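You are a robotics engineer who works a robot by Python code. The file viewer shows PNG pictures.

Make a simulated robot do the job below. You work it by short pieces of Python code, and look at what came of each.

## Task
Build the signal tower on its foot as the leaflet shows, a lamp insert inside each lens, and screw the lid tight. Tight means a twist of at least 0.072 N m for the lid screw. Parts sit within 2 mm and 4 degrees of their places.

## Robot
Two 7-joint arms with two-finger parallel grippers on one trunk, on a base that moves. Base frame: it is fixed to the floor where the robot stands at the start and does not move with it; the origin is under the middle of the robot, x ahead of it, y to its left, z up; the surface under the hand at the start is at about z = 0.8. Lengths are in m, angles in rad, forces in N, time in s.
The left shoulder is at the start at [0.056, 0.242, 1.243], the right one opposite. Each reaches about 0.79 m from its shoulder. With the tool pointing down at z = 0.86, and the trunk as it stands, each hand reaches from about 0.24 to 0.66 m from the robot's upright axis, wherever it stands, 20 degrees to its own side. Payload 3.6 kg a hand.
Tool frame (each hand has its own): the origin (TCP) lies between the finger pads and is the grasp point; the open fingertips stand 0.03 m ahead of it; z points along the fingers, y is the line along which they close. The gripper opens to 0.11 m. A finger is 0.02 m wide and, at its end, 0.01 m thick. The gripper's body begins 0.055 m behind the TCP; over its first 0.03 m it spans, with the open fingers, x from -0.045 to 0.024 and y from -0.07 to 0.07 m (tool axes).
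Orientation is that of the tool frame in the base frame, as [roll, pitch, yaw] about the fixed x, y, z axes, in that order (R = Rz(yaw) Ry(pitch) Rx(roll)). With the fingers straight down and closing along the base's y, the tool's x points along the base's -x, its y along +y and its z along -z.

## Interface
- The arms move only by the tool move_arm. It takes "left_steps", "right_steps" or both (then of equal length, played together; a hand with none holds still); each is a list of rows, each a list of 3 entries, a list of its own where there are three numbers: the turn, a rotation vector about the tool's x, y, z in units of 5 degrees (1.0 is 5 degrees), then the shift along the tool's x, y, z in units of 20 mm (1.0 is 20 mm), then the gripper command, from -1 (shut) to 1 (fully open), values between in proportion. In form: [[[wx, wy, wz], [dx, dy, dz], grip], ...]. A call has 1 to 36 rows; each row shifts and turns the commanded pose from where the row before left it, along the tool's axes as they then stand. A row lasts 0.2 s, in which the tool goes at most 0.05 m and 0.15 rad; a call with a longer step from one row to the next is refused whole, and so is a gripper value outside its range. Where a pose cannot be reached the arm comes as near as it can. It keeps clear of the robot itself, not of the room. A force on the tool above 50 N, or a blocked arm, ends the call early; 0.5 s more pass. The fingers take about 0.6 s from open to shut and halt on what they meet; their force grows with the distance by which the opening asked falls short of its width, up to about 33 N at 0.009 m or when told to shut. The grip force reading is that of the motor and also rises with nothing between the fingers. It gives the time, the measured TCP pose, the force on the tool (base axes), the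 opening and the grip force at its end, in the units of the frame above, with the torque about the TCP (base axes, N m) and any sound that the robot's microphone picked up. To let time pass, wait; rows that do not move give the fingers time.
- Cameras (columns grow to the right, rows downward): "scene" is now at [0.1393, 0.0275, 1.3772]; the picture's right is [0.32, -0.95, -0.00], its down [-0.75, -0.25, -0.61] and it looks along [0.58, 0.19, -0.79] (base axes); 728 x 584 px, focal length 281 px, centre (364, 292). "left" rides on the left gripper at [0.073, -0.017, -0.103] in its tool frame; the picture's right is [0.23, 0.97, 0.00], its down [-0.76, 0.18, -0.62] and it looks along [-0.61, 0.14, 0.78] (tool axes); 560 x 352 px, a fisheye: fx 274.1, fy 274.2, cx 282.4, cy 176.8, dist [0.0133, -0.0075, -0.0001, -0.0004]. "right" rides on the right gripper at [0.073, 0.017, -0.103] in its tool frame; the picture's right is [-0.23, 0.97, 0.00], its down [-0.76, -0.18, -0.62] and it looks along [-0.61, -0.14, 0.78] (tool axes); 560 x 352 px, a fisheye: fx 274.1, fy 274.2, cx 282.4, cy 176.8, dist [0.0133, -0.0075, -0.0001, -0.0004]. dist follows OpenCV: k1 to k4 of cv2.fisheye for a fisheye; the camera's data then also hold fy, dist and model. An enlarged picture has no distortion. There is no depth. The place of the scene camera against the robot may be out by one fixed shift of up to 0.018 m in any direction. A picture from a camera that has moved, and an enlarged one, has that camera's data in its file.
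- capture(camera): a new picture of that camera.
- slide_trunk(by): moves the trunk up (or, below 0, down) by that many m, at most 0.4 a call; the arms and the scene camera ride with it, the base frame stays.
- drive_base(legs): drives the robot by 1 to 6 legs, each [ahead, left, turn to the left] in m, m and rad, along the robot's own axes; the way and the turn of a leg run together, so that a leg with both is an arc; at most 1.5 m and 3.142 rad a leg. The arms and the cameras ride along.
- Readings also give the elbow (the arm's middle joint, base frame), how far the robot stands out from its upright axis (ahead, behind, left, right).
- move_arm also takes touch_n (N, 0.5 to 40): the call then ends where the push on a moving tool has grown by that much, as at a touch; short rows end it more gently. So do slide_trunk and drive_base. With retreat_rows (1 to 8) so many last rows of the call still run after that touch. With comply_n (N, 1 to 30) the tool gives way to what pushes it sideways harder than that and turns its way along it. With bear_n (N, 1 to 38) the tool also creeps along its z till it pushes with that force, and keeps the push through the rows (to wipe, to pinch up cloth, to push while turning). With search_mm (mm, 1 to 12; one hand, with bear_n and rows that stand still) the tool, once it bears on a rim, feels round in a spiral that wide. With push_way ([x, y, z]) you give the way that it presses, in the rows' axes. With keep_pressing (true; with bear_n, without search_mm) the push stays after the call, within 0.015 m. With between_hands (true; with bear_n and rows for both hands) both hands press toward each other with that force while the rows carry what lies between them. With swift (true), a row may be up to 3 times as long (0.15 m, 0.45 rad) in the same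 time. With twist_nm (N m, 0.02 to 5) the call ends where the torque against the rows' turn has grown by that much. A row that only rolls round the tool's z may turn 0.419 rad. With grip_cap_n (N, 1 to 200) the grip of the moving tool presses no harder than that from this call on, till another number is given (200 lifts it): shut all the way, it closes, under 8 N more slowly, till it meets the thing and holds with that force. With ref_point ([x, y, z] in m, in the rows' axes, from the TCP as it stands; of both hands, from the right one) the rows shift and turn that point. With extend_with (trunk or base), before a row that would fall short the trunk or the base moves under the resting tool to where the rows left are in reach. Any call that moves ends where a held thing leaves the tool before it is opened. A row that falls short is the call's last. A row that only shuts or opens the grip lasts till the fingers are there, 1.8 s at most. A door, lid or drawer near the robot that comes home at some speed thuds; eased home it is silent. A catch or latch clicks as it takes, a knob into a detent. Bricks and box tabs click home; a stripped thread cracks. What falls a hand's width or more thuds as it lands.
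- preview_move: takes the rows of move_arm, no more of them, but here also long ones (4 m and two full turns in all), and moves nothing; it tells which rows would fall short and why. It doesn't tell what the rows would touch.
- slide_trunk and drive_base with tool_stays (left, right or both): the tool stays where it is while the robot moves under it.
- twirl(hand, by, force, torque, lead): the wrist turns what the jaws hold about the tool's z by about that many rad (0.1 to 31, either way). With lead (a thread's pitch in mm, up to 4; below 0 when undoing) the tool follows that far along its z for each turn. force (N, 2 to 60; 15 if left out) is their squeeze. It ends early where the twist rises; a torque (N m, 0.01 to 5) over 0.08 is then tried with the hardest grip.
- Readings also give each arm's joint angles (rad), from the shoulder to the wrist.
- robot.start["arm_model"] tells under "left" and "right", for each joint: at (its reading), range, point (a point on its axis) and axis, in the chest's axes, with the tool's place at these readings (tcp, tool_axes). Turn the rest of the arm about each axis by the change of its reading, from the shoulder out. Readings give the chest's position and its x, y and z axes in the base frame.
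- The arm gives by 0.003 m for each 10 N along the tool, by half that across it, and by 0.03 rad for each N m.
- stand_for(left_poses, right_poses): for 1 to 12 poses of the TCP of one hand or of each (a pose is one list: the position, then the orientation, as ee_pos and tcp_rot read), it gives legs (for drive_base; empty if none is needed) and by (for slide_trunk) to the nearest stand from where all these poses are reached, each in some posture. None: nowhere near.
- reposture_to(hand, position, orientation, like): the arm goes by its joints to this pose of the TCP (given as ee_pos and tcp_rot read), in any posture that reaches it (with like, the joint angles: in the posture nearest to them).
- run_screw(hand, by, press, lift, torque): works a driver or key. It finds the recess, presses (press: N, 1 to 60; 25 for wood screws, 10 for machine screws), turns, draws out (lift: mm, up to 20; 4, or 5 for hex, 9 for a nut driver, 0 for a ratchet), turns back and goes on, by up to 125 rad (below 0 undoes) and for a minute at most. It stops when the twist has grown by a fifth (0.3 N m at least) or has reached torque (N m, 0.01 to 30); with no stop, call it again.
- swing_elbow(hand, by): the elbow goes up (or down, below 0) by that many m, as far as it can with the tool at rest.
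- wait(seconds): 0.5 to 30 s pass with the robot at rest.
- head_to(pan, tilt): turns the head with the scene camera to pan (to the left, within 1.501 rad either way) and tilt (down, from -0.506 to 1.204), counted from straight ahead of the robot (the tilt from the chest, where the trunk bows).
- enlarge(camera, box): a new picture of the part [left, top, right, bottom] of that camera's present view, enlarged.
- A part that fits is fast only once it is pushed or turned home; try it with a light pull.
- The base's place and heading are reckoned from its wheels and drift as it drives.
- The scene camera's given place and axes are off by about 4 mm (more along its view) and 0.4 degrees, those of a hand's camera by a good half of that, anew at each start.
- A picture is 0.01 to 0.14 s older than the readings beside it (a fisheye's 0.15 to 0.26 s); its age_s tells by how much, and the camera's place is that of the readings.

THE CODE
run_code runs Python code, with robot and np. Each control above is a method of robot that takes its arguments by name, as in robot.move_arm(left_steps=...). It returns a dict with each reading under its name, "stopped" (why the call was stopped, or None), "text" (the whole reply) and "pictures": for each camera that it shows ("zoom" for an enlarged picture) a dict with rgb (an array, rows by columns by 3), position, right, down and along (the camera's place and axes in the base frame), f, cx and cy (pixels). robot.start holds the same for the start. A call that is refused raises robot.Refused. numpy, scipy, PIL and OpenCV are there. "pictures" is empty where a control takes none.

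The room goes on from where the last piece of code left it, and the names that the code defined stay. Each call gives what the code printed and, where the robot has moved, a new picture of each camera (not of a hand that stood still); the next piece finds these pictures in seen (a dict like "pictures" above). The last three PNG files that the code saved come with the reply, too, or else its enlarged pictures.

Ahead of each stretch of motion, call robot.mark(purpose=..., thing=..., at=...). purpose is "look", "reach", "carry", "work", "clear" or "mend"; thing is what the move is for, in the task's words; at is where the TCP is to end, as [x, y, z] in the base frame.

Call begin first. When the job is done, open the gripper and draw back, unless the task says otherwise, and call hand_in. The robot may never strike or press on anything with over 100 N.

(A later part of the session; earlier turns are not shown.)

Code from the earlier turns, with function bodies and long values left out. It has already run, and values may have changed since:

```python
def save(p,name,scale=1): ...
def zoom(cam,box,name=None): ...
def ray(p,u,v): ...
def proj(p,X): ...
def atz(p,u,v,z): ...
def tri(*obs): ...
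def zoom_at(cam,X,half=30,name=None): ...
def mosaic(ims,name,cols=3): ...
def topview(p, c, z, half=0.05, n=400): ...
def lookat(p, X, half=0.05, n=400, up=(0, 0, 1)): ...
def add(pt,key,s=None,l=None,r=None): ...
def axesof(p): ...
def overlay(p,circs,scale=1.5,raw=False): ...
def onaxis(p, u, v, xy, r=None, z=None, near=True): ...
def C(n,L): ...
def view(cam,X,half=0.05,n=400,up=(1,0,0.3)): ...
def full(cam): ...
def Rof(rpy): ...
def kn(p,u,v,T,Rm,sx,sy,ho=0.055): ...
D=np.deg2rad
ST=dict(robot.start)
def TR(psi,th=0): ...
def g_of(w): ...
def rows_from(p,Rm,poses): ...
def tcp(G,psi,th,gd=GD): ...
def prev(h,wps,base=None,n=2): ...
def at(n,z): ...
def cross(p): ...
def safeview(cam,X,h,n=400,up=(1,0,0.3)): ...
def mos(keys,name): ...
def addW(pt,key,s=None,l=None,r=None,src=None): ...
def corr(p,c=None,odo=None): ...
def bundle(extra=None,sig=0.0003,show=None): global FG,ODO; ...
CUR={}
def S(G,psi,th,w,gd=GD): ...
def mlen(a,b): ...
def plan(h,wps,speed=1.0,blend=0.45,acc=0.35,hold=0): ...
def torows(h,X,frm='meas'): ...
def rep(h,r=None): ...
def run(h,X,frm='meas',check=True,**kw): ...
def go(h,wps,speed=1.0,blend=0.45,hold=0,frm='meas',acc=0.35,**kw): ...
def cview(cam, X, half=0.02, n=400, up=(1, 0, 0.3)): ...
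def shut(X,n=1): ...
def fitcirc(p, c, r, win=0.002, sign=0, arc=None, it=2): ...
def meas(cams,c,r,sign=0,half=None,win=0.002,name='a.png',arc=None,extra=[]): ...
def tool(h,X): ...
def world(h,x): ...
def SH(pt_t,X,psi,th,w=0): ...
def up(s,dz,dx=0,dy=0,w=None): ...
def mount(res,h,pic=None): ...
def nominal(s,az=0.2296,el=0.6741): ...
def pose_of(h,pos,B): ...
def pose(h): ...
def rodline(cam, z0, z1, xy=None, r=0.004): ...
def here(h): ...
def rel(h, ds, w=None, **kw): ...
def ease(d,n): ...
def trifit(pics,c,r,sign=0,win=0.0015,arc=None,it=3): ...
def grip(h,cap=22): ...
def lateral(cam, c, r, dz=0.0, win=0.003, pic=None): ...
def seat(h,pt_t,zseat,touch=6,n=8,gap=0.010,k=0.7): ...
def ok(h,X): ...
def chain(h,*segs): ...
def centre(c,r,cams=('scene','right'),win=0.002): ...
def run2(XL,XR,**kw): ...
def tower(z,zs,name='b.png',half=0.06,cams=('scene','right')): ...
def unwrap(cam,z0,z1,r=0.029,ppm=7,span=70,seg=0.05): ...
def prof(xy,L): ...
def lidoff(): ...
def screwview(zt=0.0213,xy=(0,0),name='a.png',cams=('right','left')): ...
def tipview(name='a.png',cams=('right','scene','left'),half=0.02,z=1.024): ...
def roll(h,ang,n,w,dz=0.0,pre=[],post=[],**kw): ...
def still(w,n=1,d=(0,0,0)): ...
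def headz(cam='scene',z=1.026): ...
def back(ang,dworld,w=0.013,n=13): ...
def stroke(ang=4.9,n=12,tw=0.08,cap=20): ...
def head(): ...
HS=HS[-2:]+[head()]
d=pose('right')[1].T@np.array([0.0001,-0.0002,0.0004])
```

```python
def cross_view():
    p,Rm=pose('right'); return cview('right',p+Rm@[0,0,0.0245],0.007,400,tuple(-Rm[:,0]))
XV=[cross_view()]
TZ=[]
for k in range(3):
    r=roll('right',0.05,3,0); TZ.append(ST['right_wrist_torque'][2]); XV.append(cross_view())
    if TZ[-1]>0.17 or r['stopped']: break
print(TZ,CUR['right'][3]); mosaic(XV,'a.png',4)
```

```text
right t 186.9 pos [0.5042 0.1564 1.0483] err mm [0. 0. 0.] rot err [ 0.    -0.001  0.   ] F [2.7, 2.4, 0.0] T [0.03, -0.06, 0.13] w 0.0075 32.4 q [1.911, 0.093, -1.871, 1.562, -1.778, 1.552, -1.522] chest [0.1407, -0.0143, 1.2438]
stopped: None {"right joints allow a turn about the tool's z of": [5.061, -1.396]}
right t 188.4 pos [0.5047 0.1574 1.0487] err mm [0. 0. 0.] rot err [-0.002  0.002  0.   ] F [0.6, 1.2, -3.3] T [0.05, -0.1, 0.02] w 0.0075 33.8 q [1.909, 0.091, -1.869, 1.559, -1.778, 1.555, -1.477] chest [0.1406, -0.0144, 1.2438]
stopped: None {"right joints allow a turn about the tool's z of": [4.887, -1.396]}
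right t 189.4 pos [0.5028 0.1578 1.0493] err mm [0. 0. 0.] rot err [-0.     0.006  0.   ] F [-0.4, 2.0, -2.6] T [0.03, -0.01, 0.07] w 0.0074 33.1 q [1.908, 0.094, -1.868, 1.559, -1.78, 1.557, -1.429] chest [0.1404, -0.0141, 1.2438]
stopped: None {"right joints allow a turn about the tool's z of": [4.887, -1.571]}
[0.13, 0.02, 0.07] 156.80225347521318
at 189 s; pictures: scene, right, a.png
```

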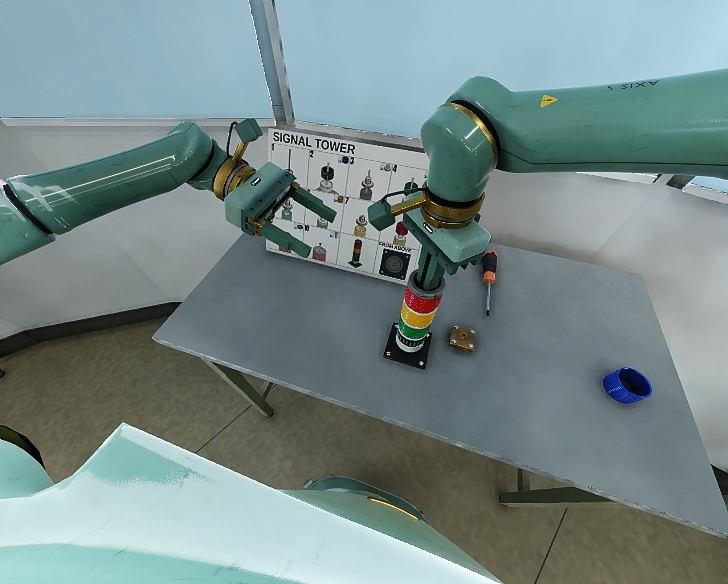

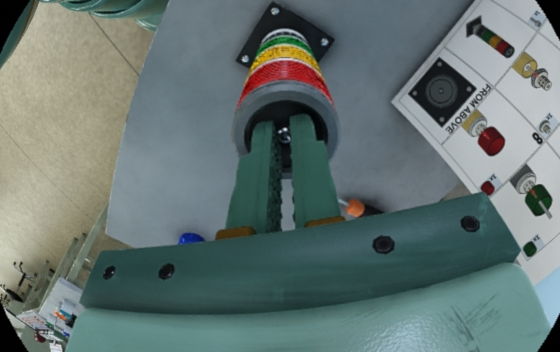

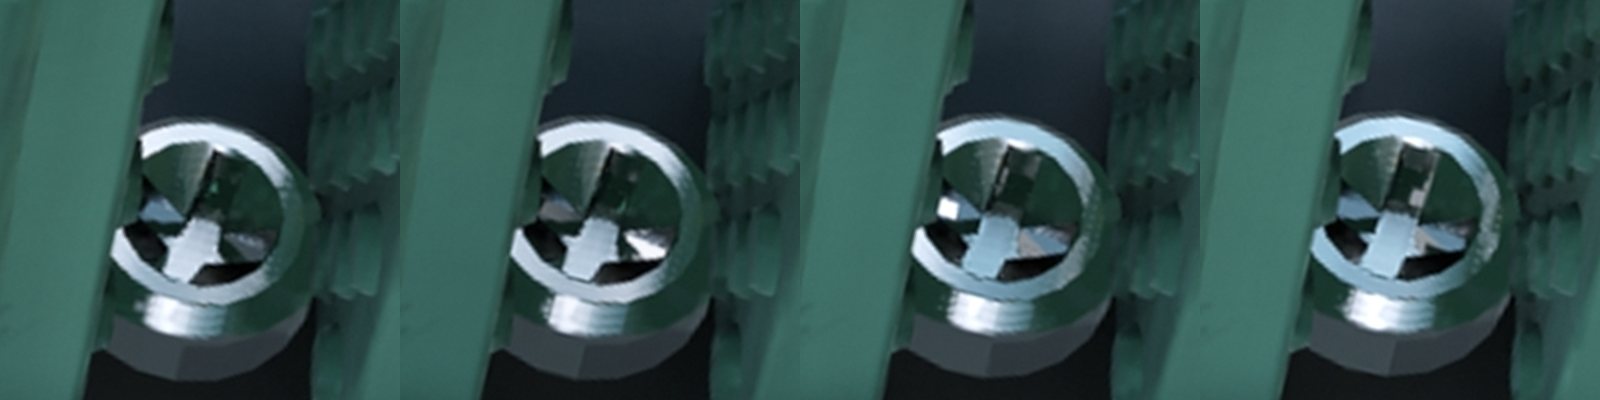

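```python
psi0=CUR['right'][3]; XV=[cross_view()]
r=roll('right',0.6,6,0,twist_nm=0.14); XV.append(cross_view())
print(psi0,CUR['right'][3]); print([l for l in r['text'].split('\n') if 'sound' in l or 'heard' in l]); mosaic(XV,'b.png',4)
P=tipview(z=1.022,half=0.026)
```

```text
right t 191.1 pos [0.5036 0.1564 1.0487] err mm [0. 0. 0.] rot err [-0.004  0.003 -0.   ] F [0.7, 1.1, -0.3] T [0.03, -0.01, 0.05] w 0.0074 33.9 q [1.887, 0.098, -1.843, 1.557, -1.815, 1.588, -0.834] chest [0.1404, -0.0145, 1.2438]
stopped: None {"right joints allow a turn about the tool's z of": [4.363, -2.094]}
156.80225347521318 122.35817019479148
[]
at 191 s; pictures: scene, right, b.png, a.png
```

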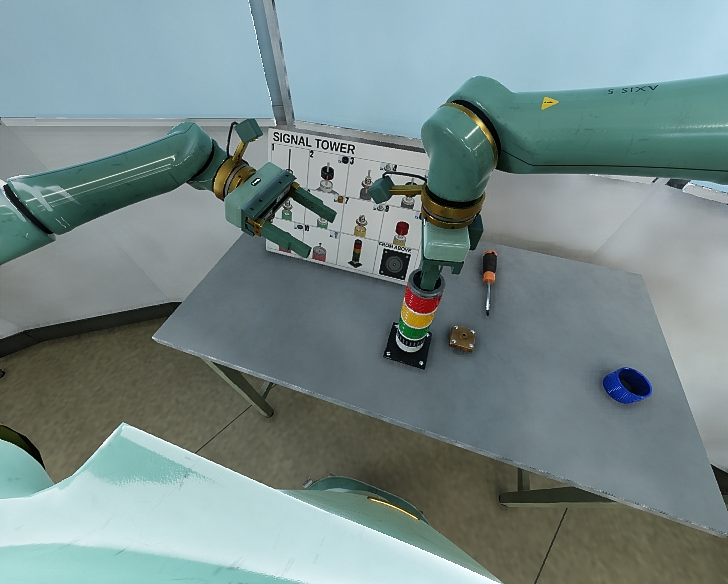

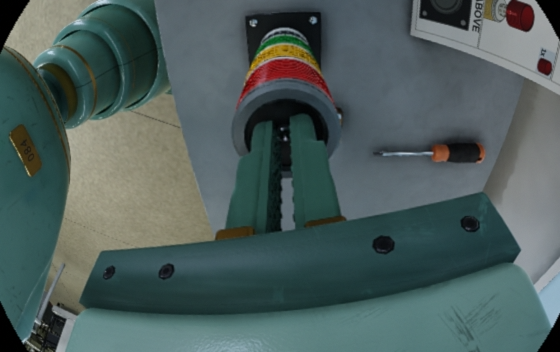

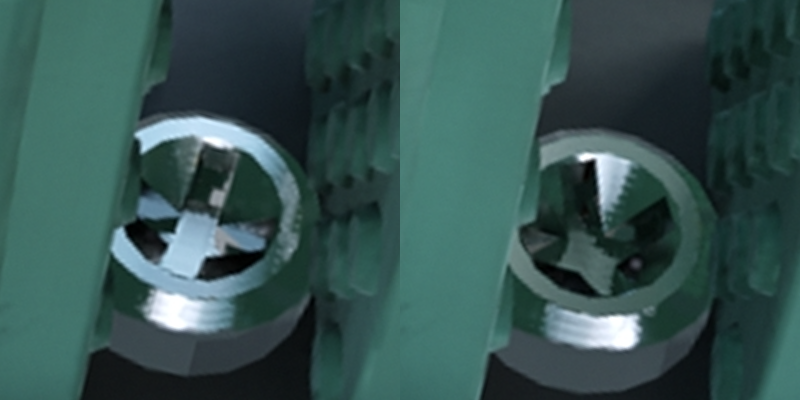

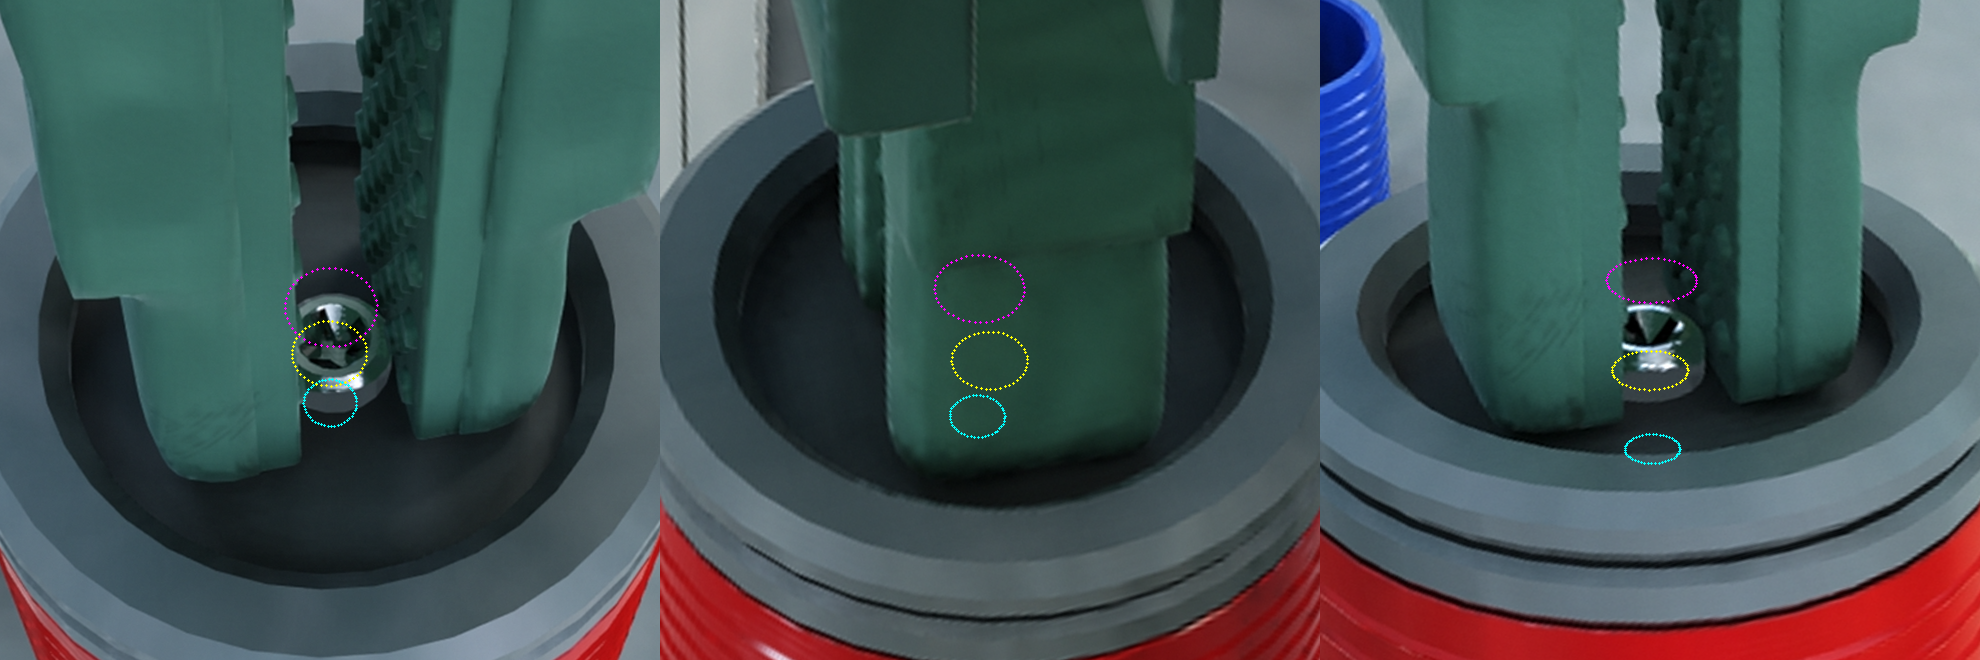

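```python
r=rel('right',[[0,0,0]]*3,w=0.013)
P=tipview(z=1.022,half=0.026)
```

```text
right t 192.0 pos [0.5047 0.1564 1.0495] err mm [1.  0.  0.8] rot err [-0.003  0.004 -0.003] F [0.2, 0.0, 0.2] T [0.07, -0.03, -0.01] w 0.0136 0.0 q [1.888, 0.098, -1.843, 1.555, -1.813, 1.592, -0.836] chest [0.1402, -0.0146, 1.2438]
stopped: None {'left_mean force': [-0.09, 0.06, 0.13], 'right_mean force': [0.05, 0.05, -0.39], "right joints allow a turn about the tool's z of": [4.363, -2.094]}
at 192 s; pictures: scene, right, a.png
```

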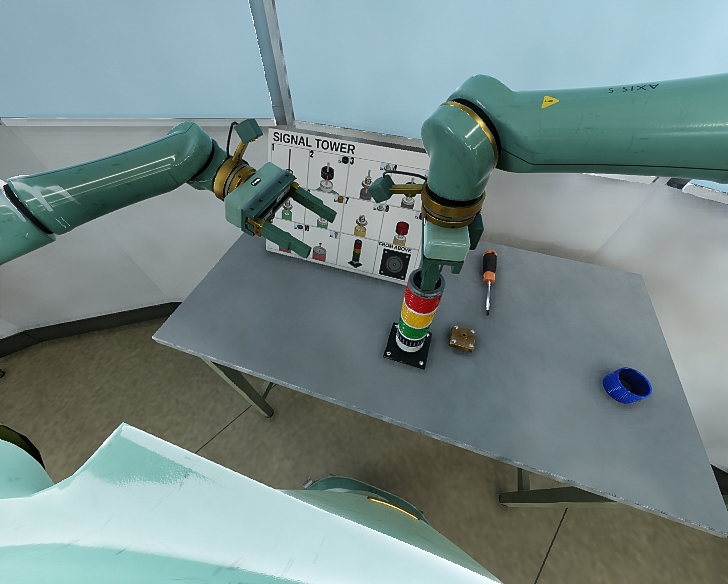

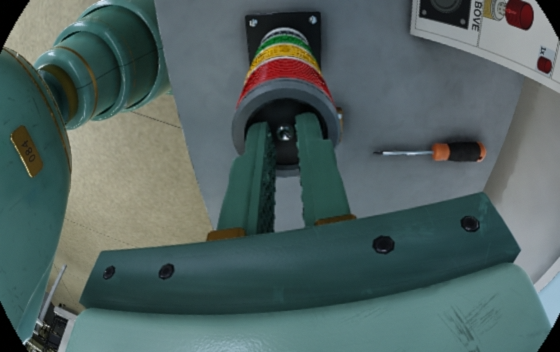

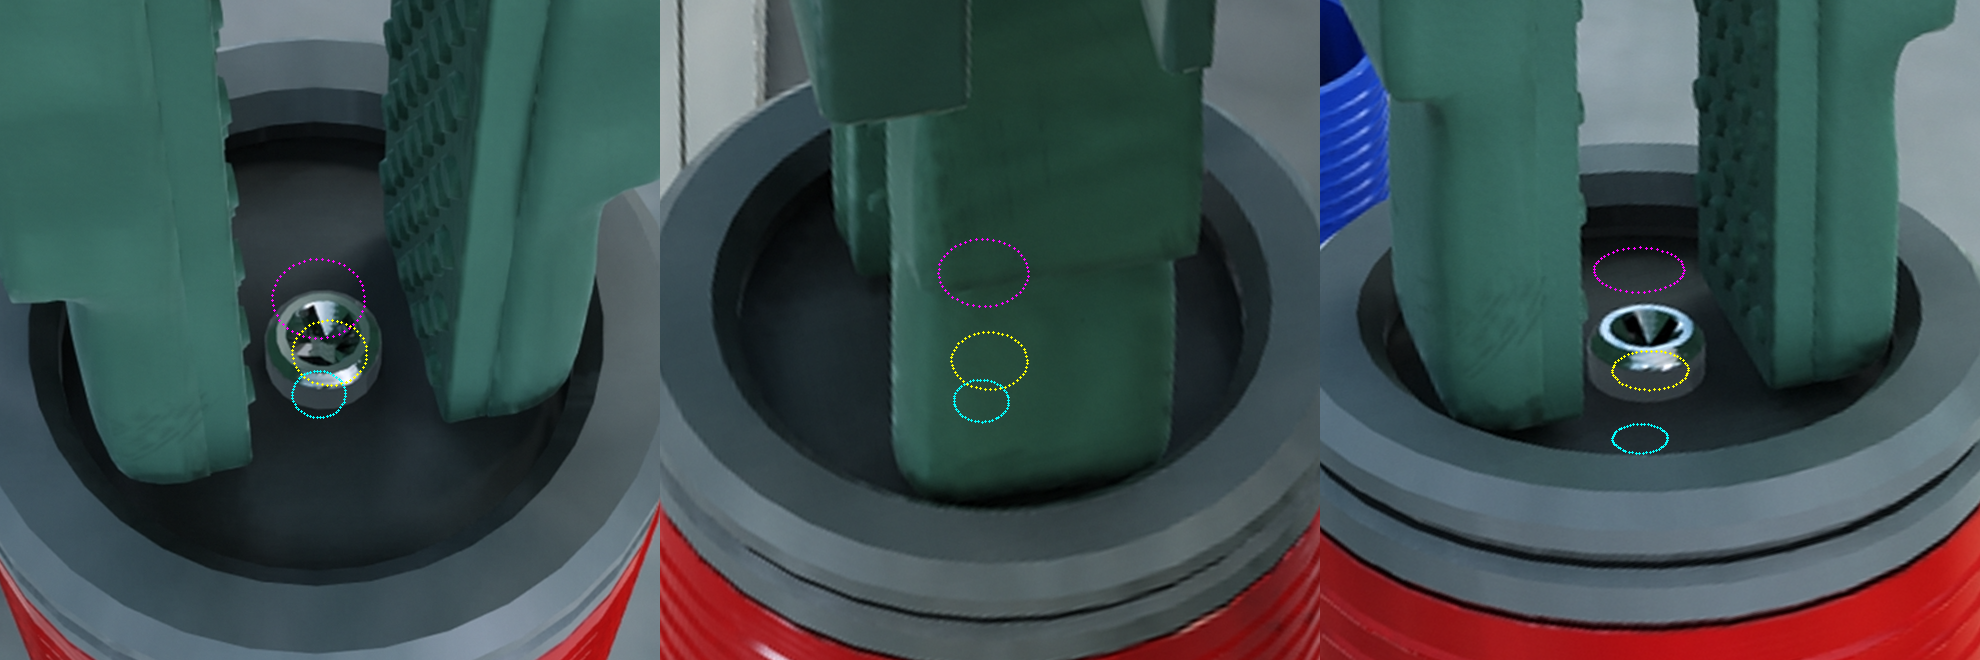

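```python
r=rel('right',[[0,0.0002,-0.001],[0,0,-0.0008],[0,0,0],[0,0,0],[0,0,0]],w=[0.013]*3+[0,0],grip_cap_n=200)
P=tipview(z=1.022,half=0.026)
```

```text
right t 193.4 pos [0.5027 0.1564 1.0475] err mm [-1.9 -0.2 -0.2] rot err [-0.002  0.002 -0.003] F [1.9, 2.0, 1.8] T [0.0, 0.03, -0.06] w 0.008 32.8 q [1.885, 0.094, -1.843, 1.555, -1.817, 1.587, -0.831] chest [0.1403, -0.0146, 1.2438]
stopped: None {'left_mean force': [-0.09, 0.07, 0.06], 'right_mean force': [0.82, 0.58, 1.91], "right joints allow a turn about the tool's z of": [4.363, -2.094]}
at 193 s; pictures: scene, right, a.png
```

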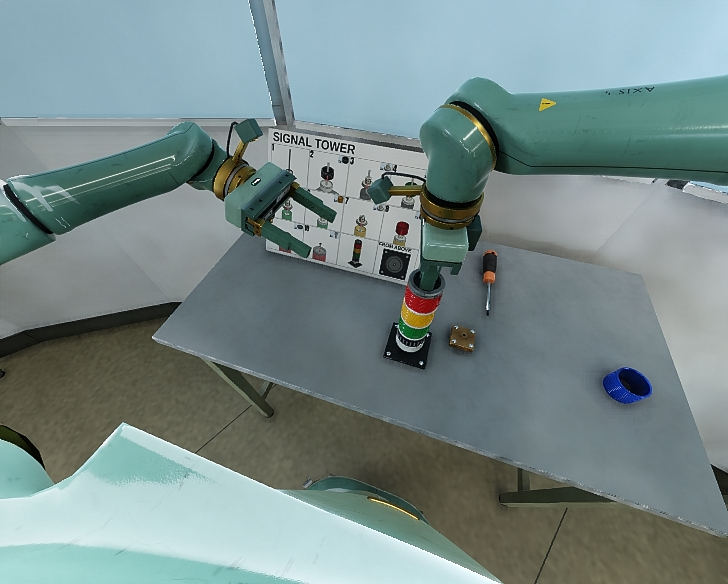

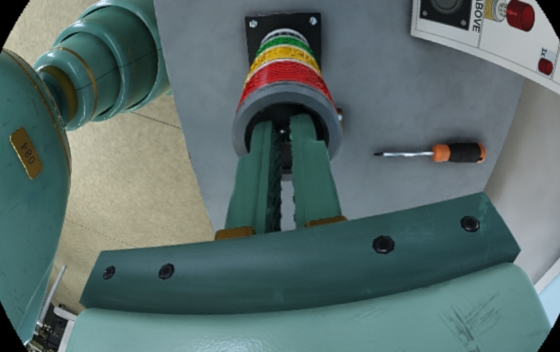

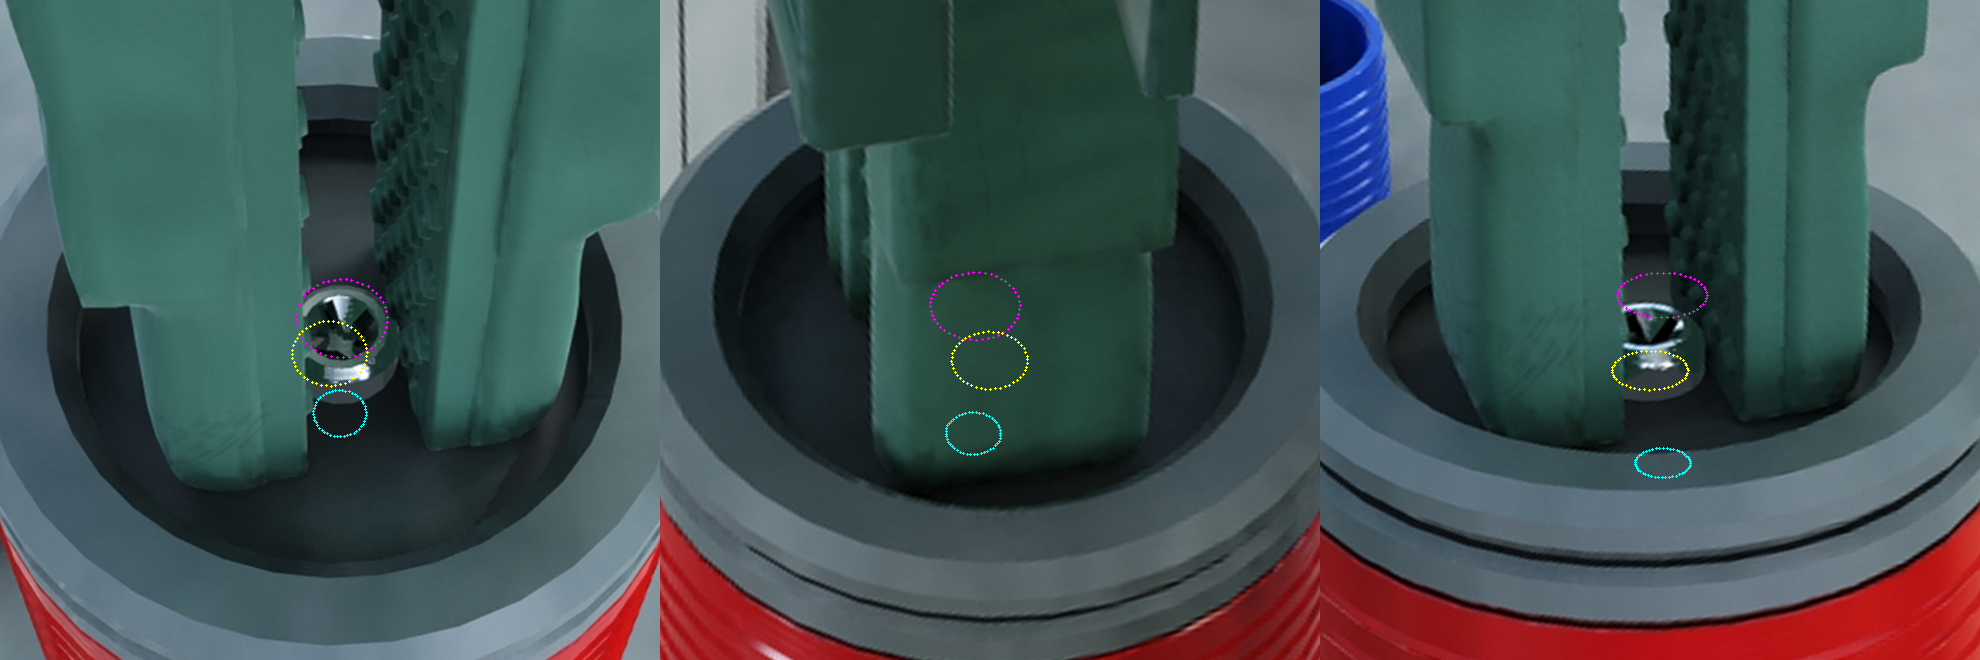

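```python
psi0=CUR['right'][3]; XV=[cross_view()]
r=roll('right',0.64,8,0,pre=still(0,1,(0,0,-0.0012))+still(0,1),twist_nm=0.13); XV.append(cross_view())
print(psi0,CUR['right'][3]); mosaic(XV,'b.png',4)
P=tipview(z=1.022,half=0.026)
```

```text
right t 196.7 pos [0.5036 0.1566 1.0495] err mm [0. 0. 0.] rot err [-0.002  0.001 -0.   ] F [2.0, 1.7, -1.0] T [0.04, -0.04, -0.01] w 0.0075 33.3 q [1.861, 0.106, -1.812, 1.562, -1.862, 1.623, -0.194] chest [0.1406, -0.0142, 1.2438]
stopped: None {"right joints allow a turn about the tool's z of": [3.665, -2.793]}
122.35817019479148 85.58656993361905
at 197 s; pictures: scene, right, b.png, a.png
```

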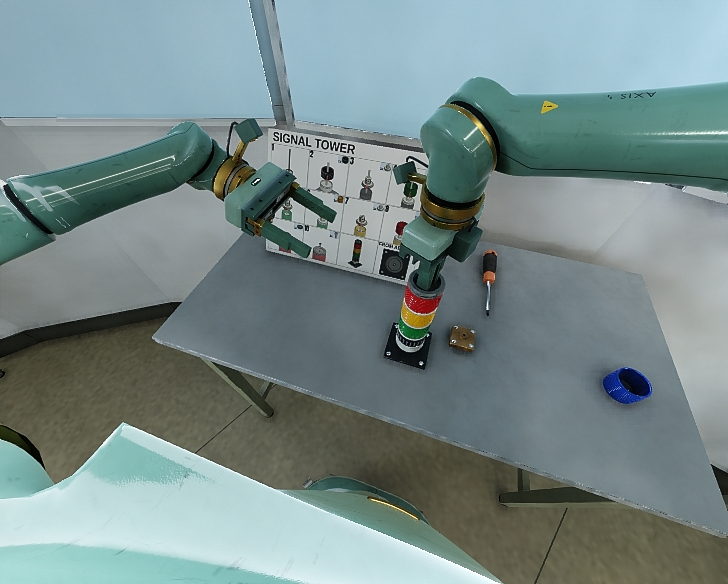

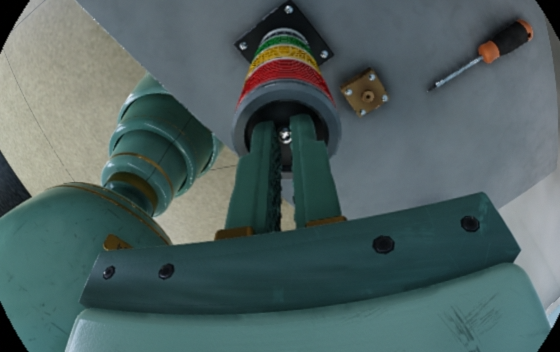

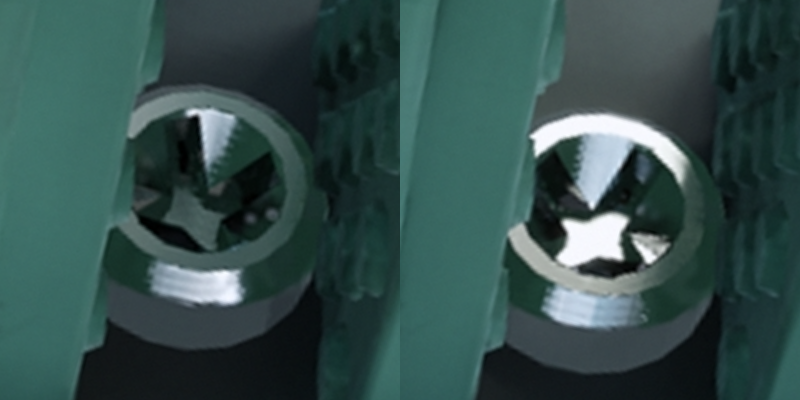

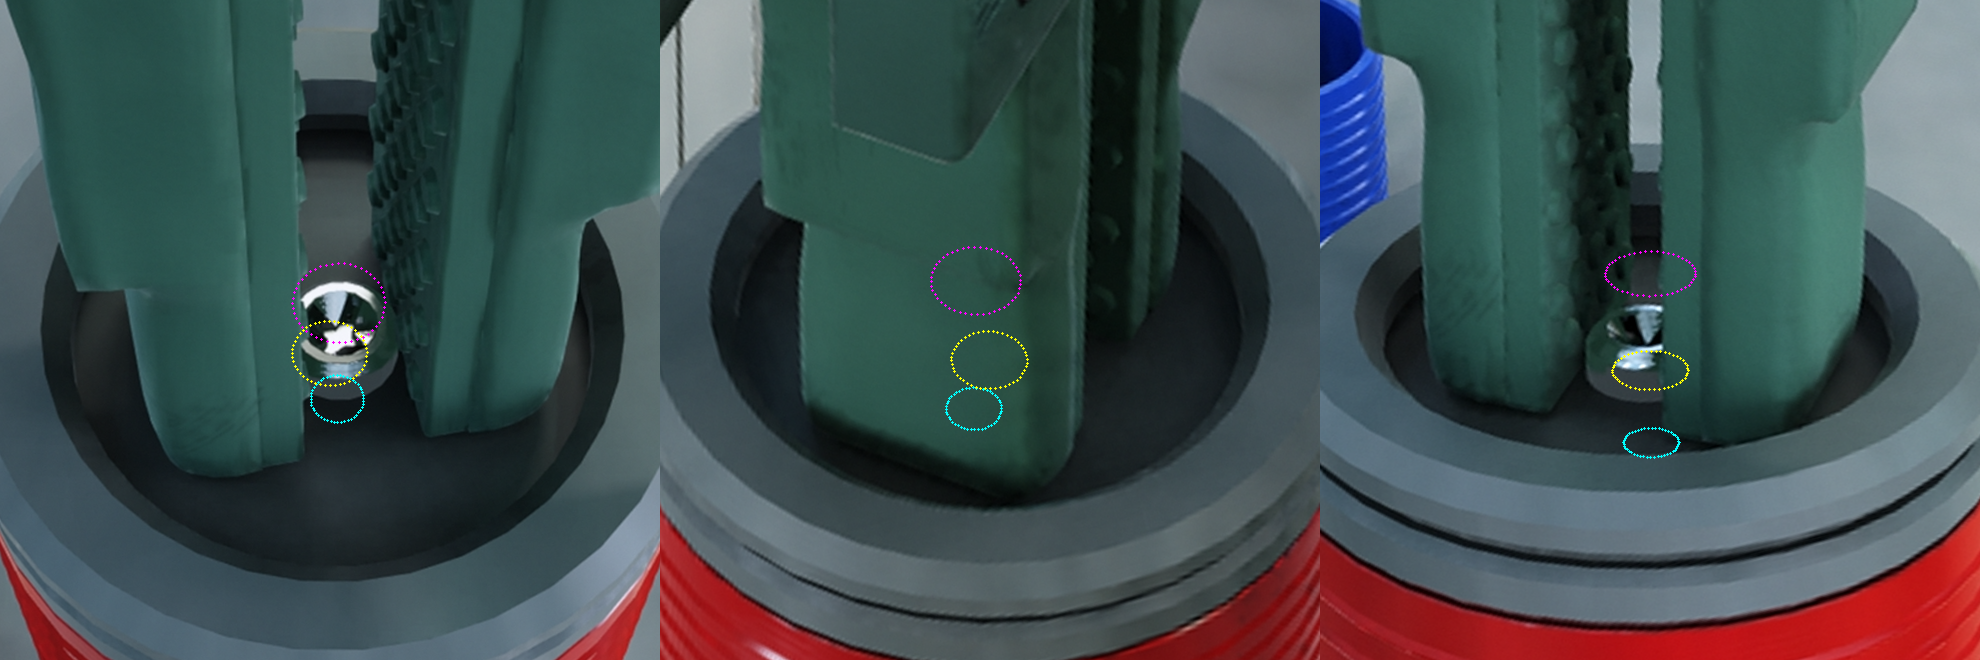

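```python
def ramp(angs,tw):
    rows=[[[0,0,float(a/D(5))],[0,0,0],-1.0] for a in angs]
    return roll('right',0,1,0,pre=rows,twist_nm=tw)
psi0=CUR['right'][3]; XV=[cross_view()]
r=ramp([0.03,0.06,0.09,0.12,0.15,0.18,0.12],0.10); XV.append(cross_view())
print(psi0,CUR['right'][3]); mosaic(XV,'b.png',4)
```

```text
right t 198.2 pos [0.5036 0.1563 1.0493] err mm [0. 0. 0.] rot err [-0.  0. -0.] F [2.0, -0.3, -2.0] T [0.05, -0.02, -0.03] w 0.0072 33.0 q [1.85, 0.11, -1.798, 1.564, -1.88, 1.637, 0.033] chest [0.1405, -0.0145, 1.2438]
stopped: stopped in row 4 (right hand): the torque grew by the amount asked; the commanded pose is now the measured one {"right joints allow a turn about the tool's z of": [3.491, -2.967], 'stopped in row 4 (right hand)': 'the torque grew by the amount asked; the commanded pose is now the measured one'}
85.58656993361905 72.38909212983164
at 198 s; pictures: scene, right, b.png
```

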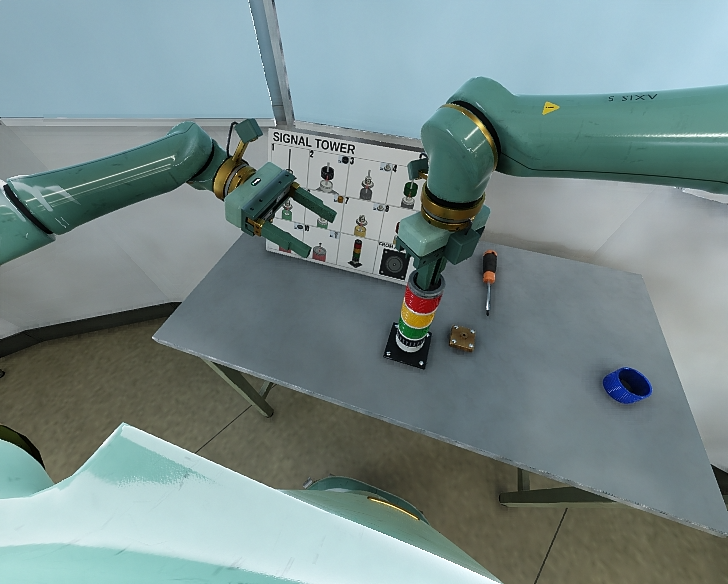

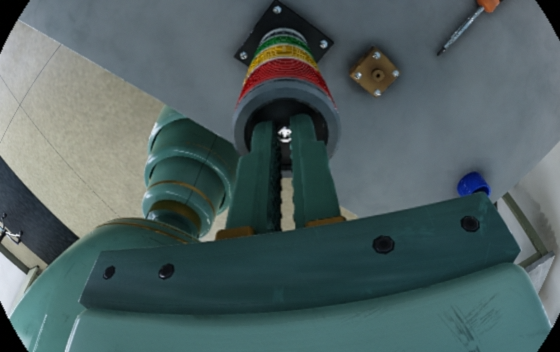

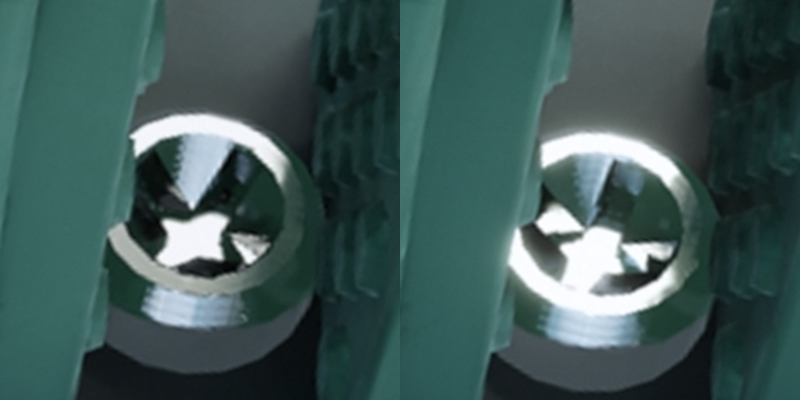

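```python
rows=[[[0,0,0.05/D(5)],[0,0,0.04],-1.0],[[0,0,0.12/D(5)],[0,0,0],-1.0],[[0,0,0.16/D(5)],[0,0,0],-1.0],[[0,0,0.16/D(5)],[0,0,0],-1.0]]
r=roll('right',0.1,1,0.0135,pre=[[list(map(float,a)),b,c] for a,b,c in rows],post=still(0.0135,1))
assert ST['right_grip_width']>0.011
CUR['right']=here('right')
end=np.array([0.56,0.02,1.14,CUR['right'][3],0,0.08])
robot.mark(purpose='clear',thing='lid screw',at=list(map(float,end[:3])))
r=go('right',[up(CUR['right'],0.05),end],speed=0.7,hold=3)
tower(0.93,[],name='a.png',half=0.125,cams=('scene','left'))
tower(1.015,[],name='b.png',half=0.038,cams=('scene','left'))
mosaic([unwrap(c,0.83,1.03,ppm=5) for c in('scene','left')],'c.png')
```

```text
right t 199.6 pos [0.5048 0.1572 1.048 ] err mm [0. 0. 0.] rot err [ 0.001 -0.     0.   ] F [0.5, 0.7, 0.7] T [-0.01, 0.01, 0.0] w 0.0134 0.1 q [1.817, 0.115, -1.763, 1.562, -1.93, 1.679, 0.613] chest [0.1399, -0.0146, 1.2438]
stopped: None {"right joints allow a turn about the tool's z of": [2.793, -3.665]}
right t 202.1 pos [0.5581 0.0183 1.1414] err mm [-1.9 -1.7  1.4] rot err [-0.002 -0.002  0.   ] F [-0.4, 1.0, -0.4] T [-0.01, -0.02, -0.02] w 0.0801 0.2 q [2.047, 0.562, -1.756, 1.838, -1.838, 1.827, 0.365] chest [0.1402, -0.0146, 1.2438]
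stopped: None {'left_mean force': [-0.01, 0.07, 0.1], 'right_mean force': [-0.11, -0.01, 0.24], "right joints allow a turn about the tool's z of": [3.142, -3.316]}
at 202 s; pictures: scene, right, a.png, b.png, c.png
```

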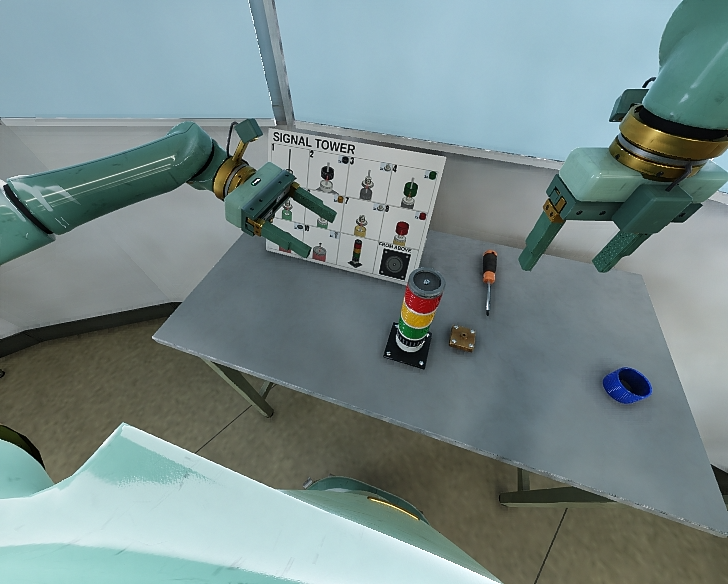

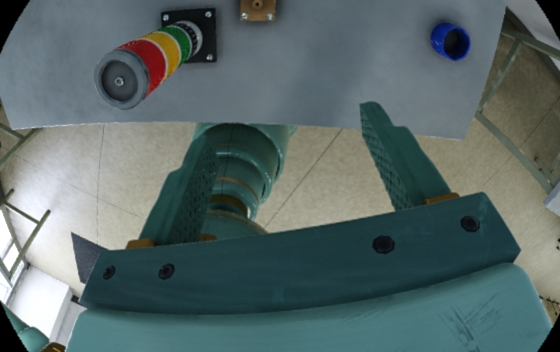

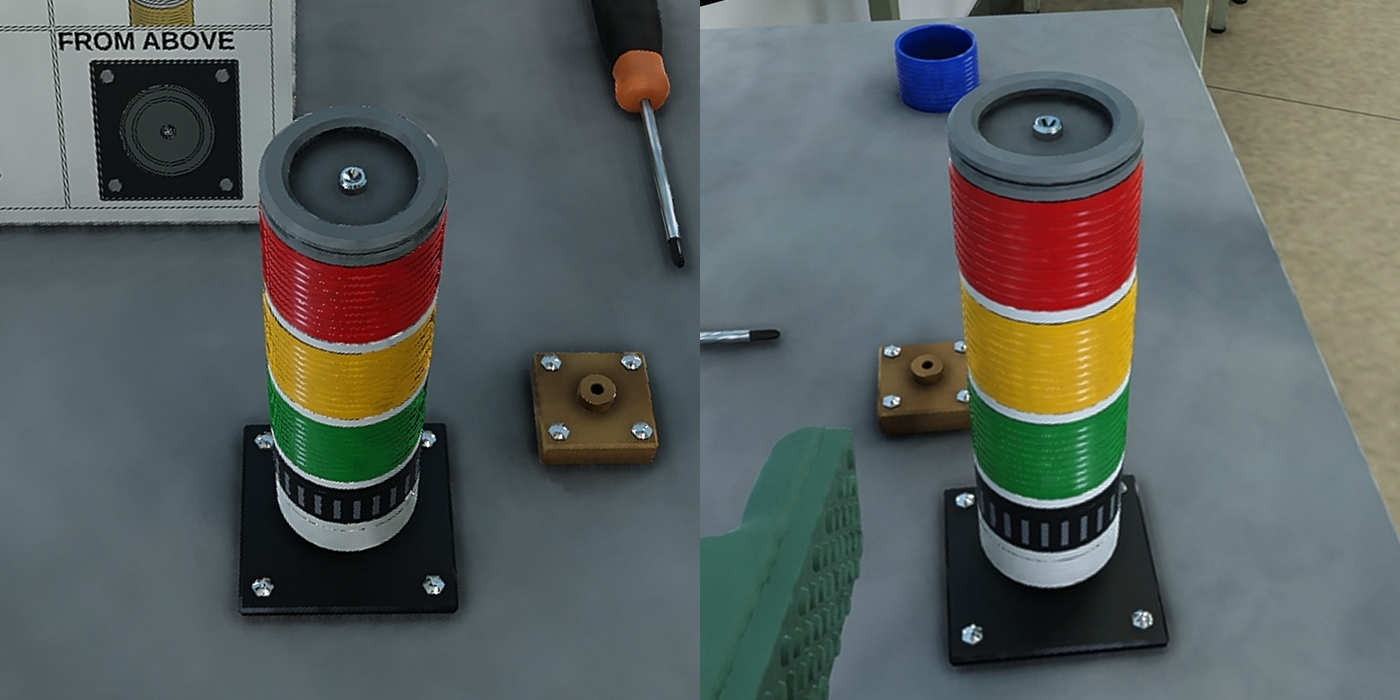

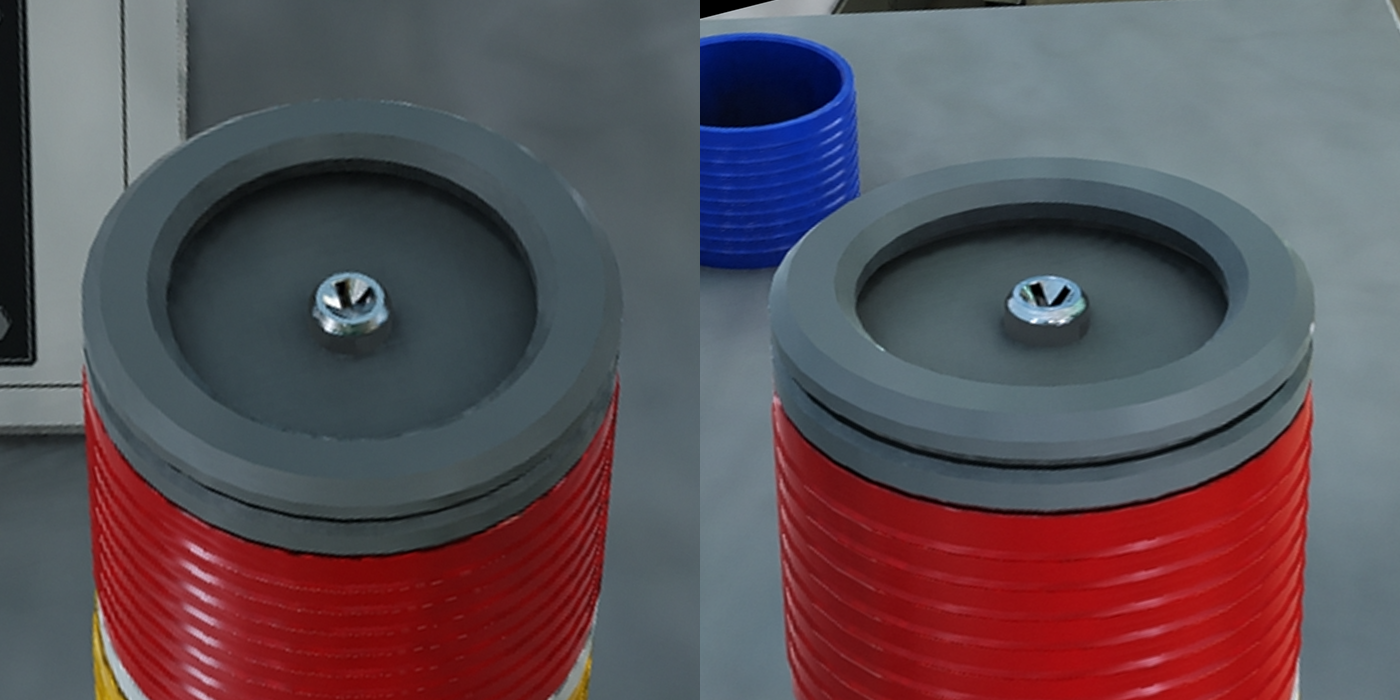

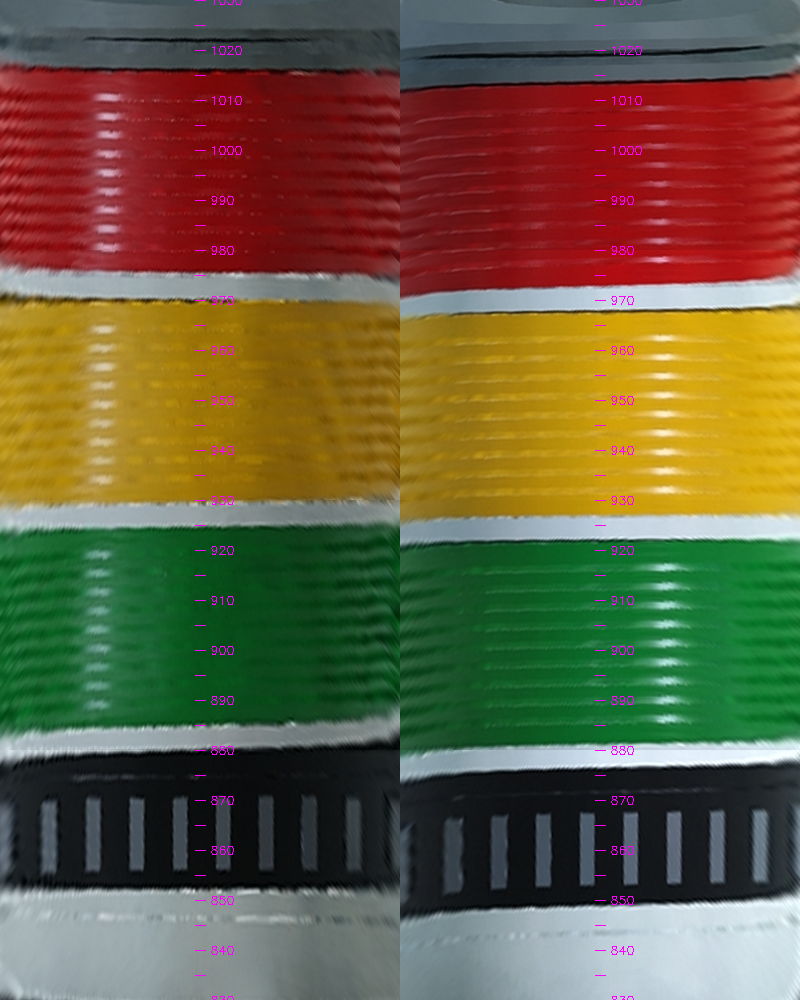

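Request:
hand_in()

```text
Handed in.
```

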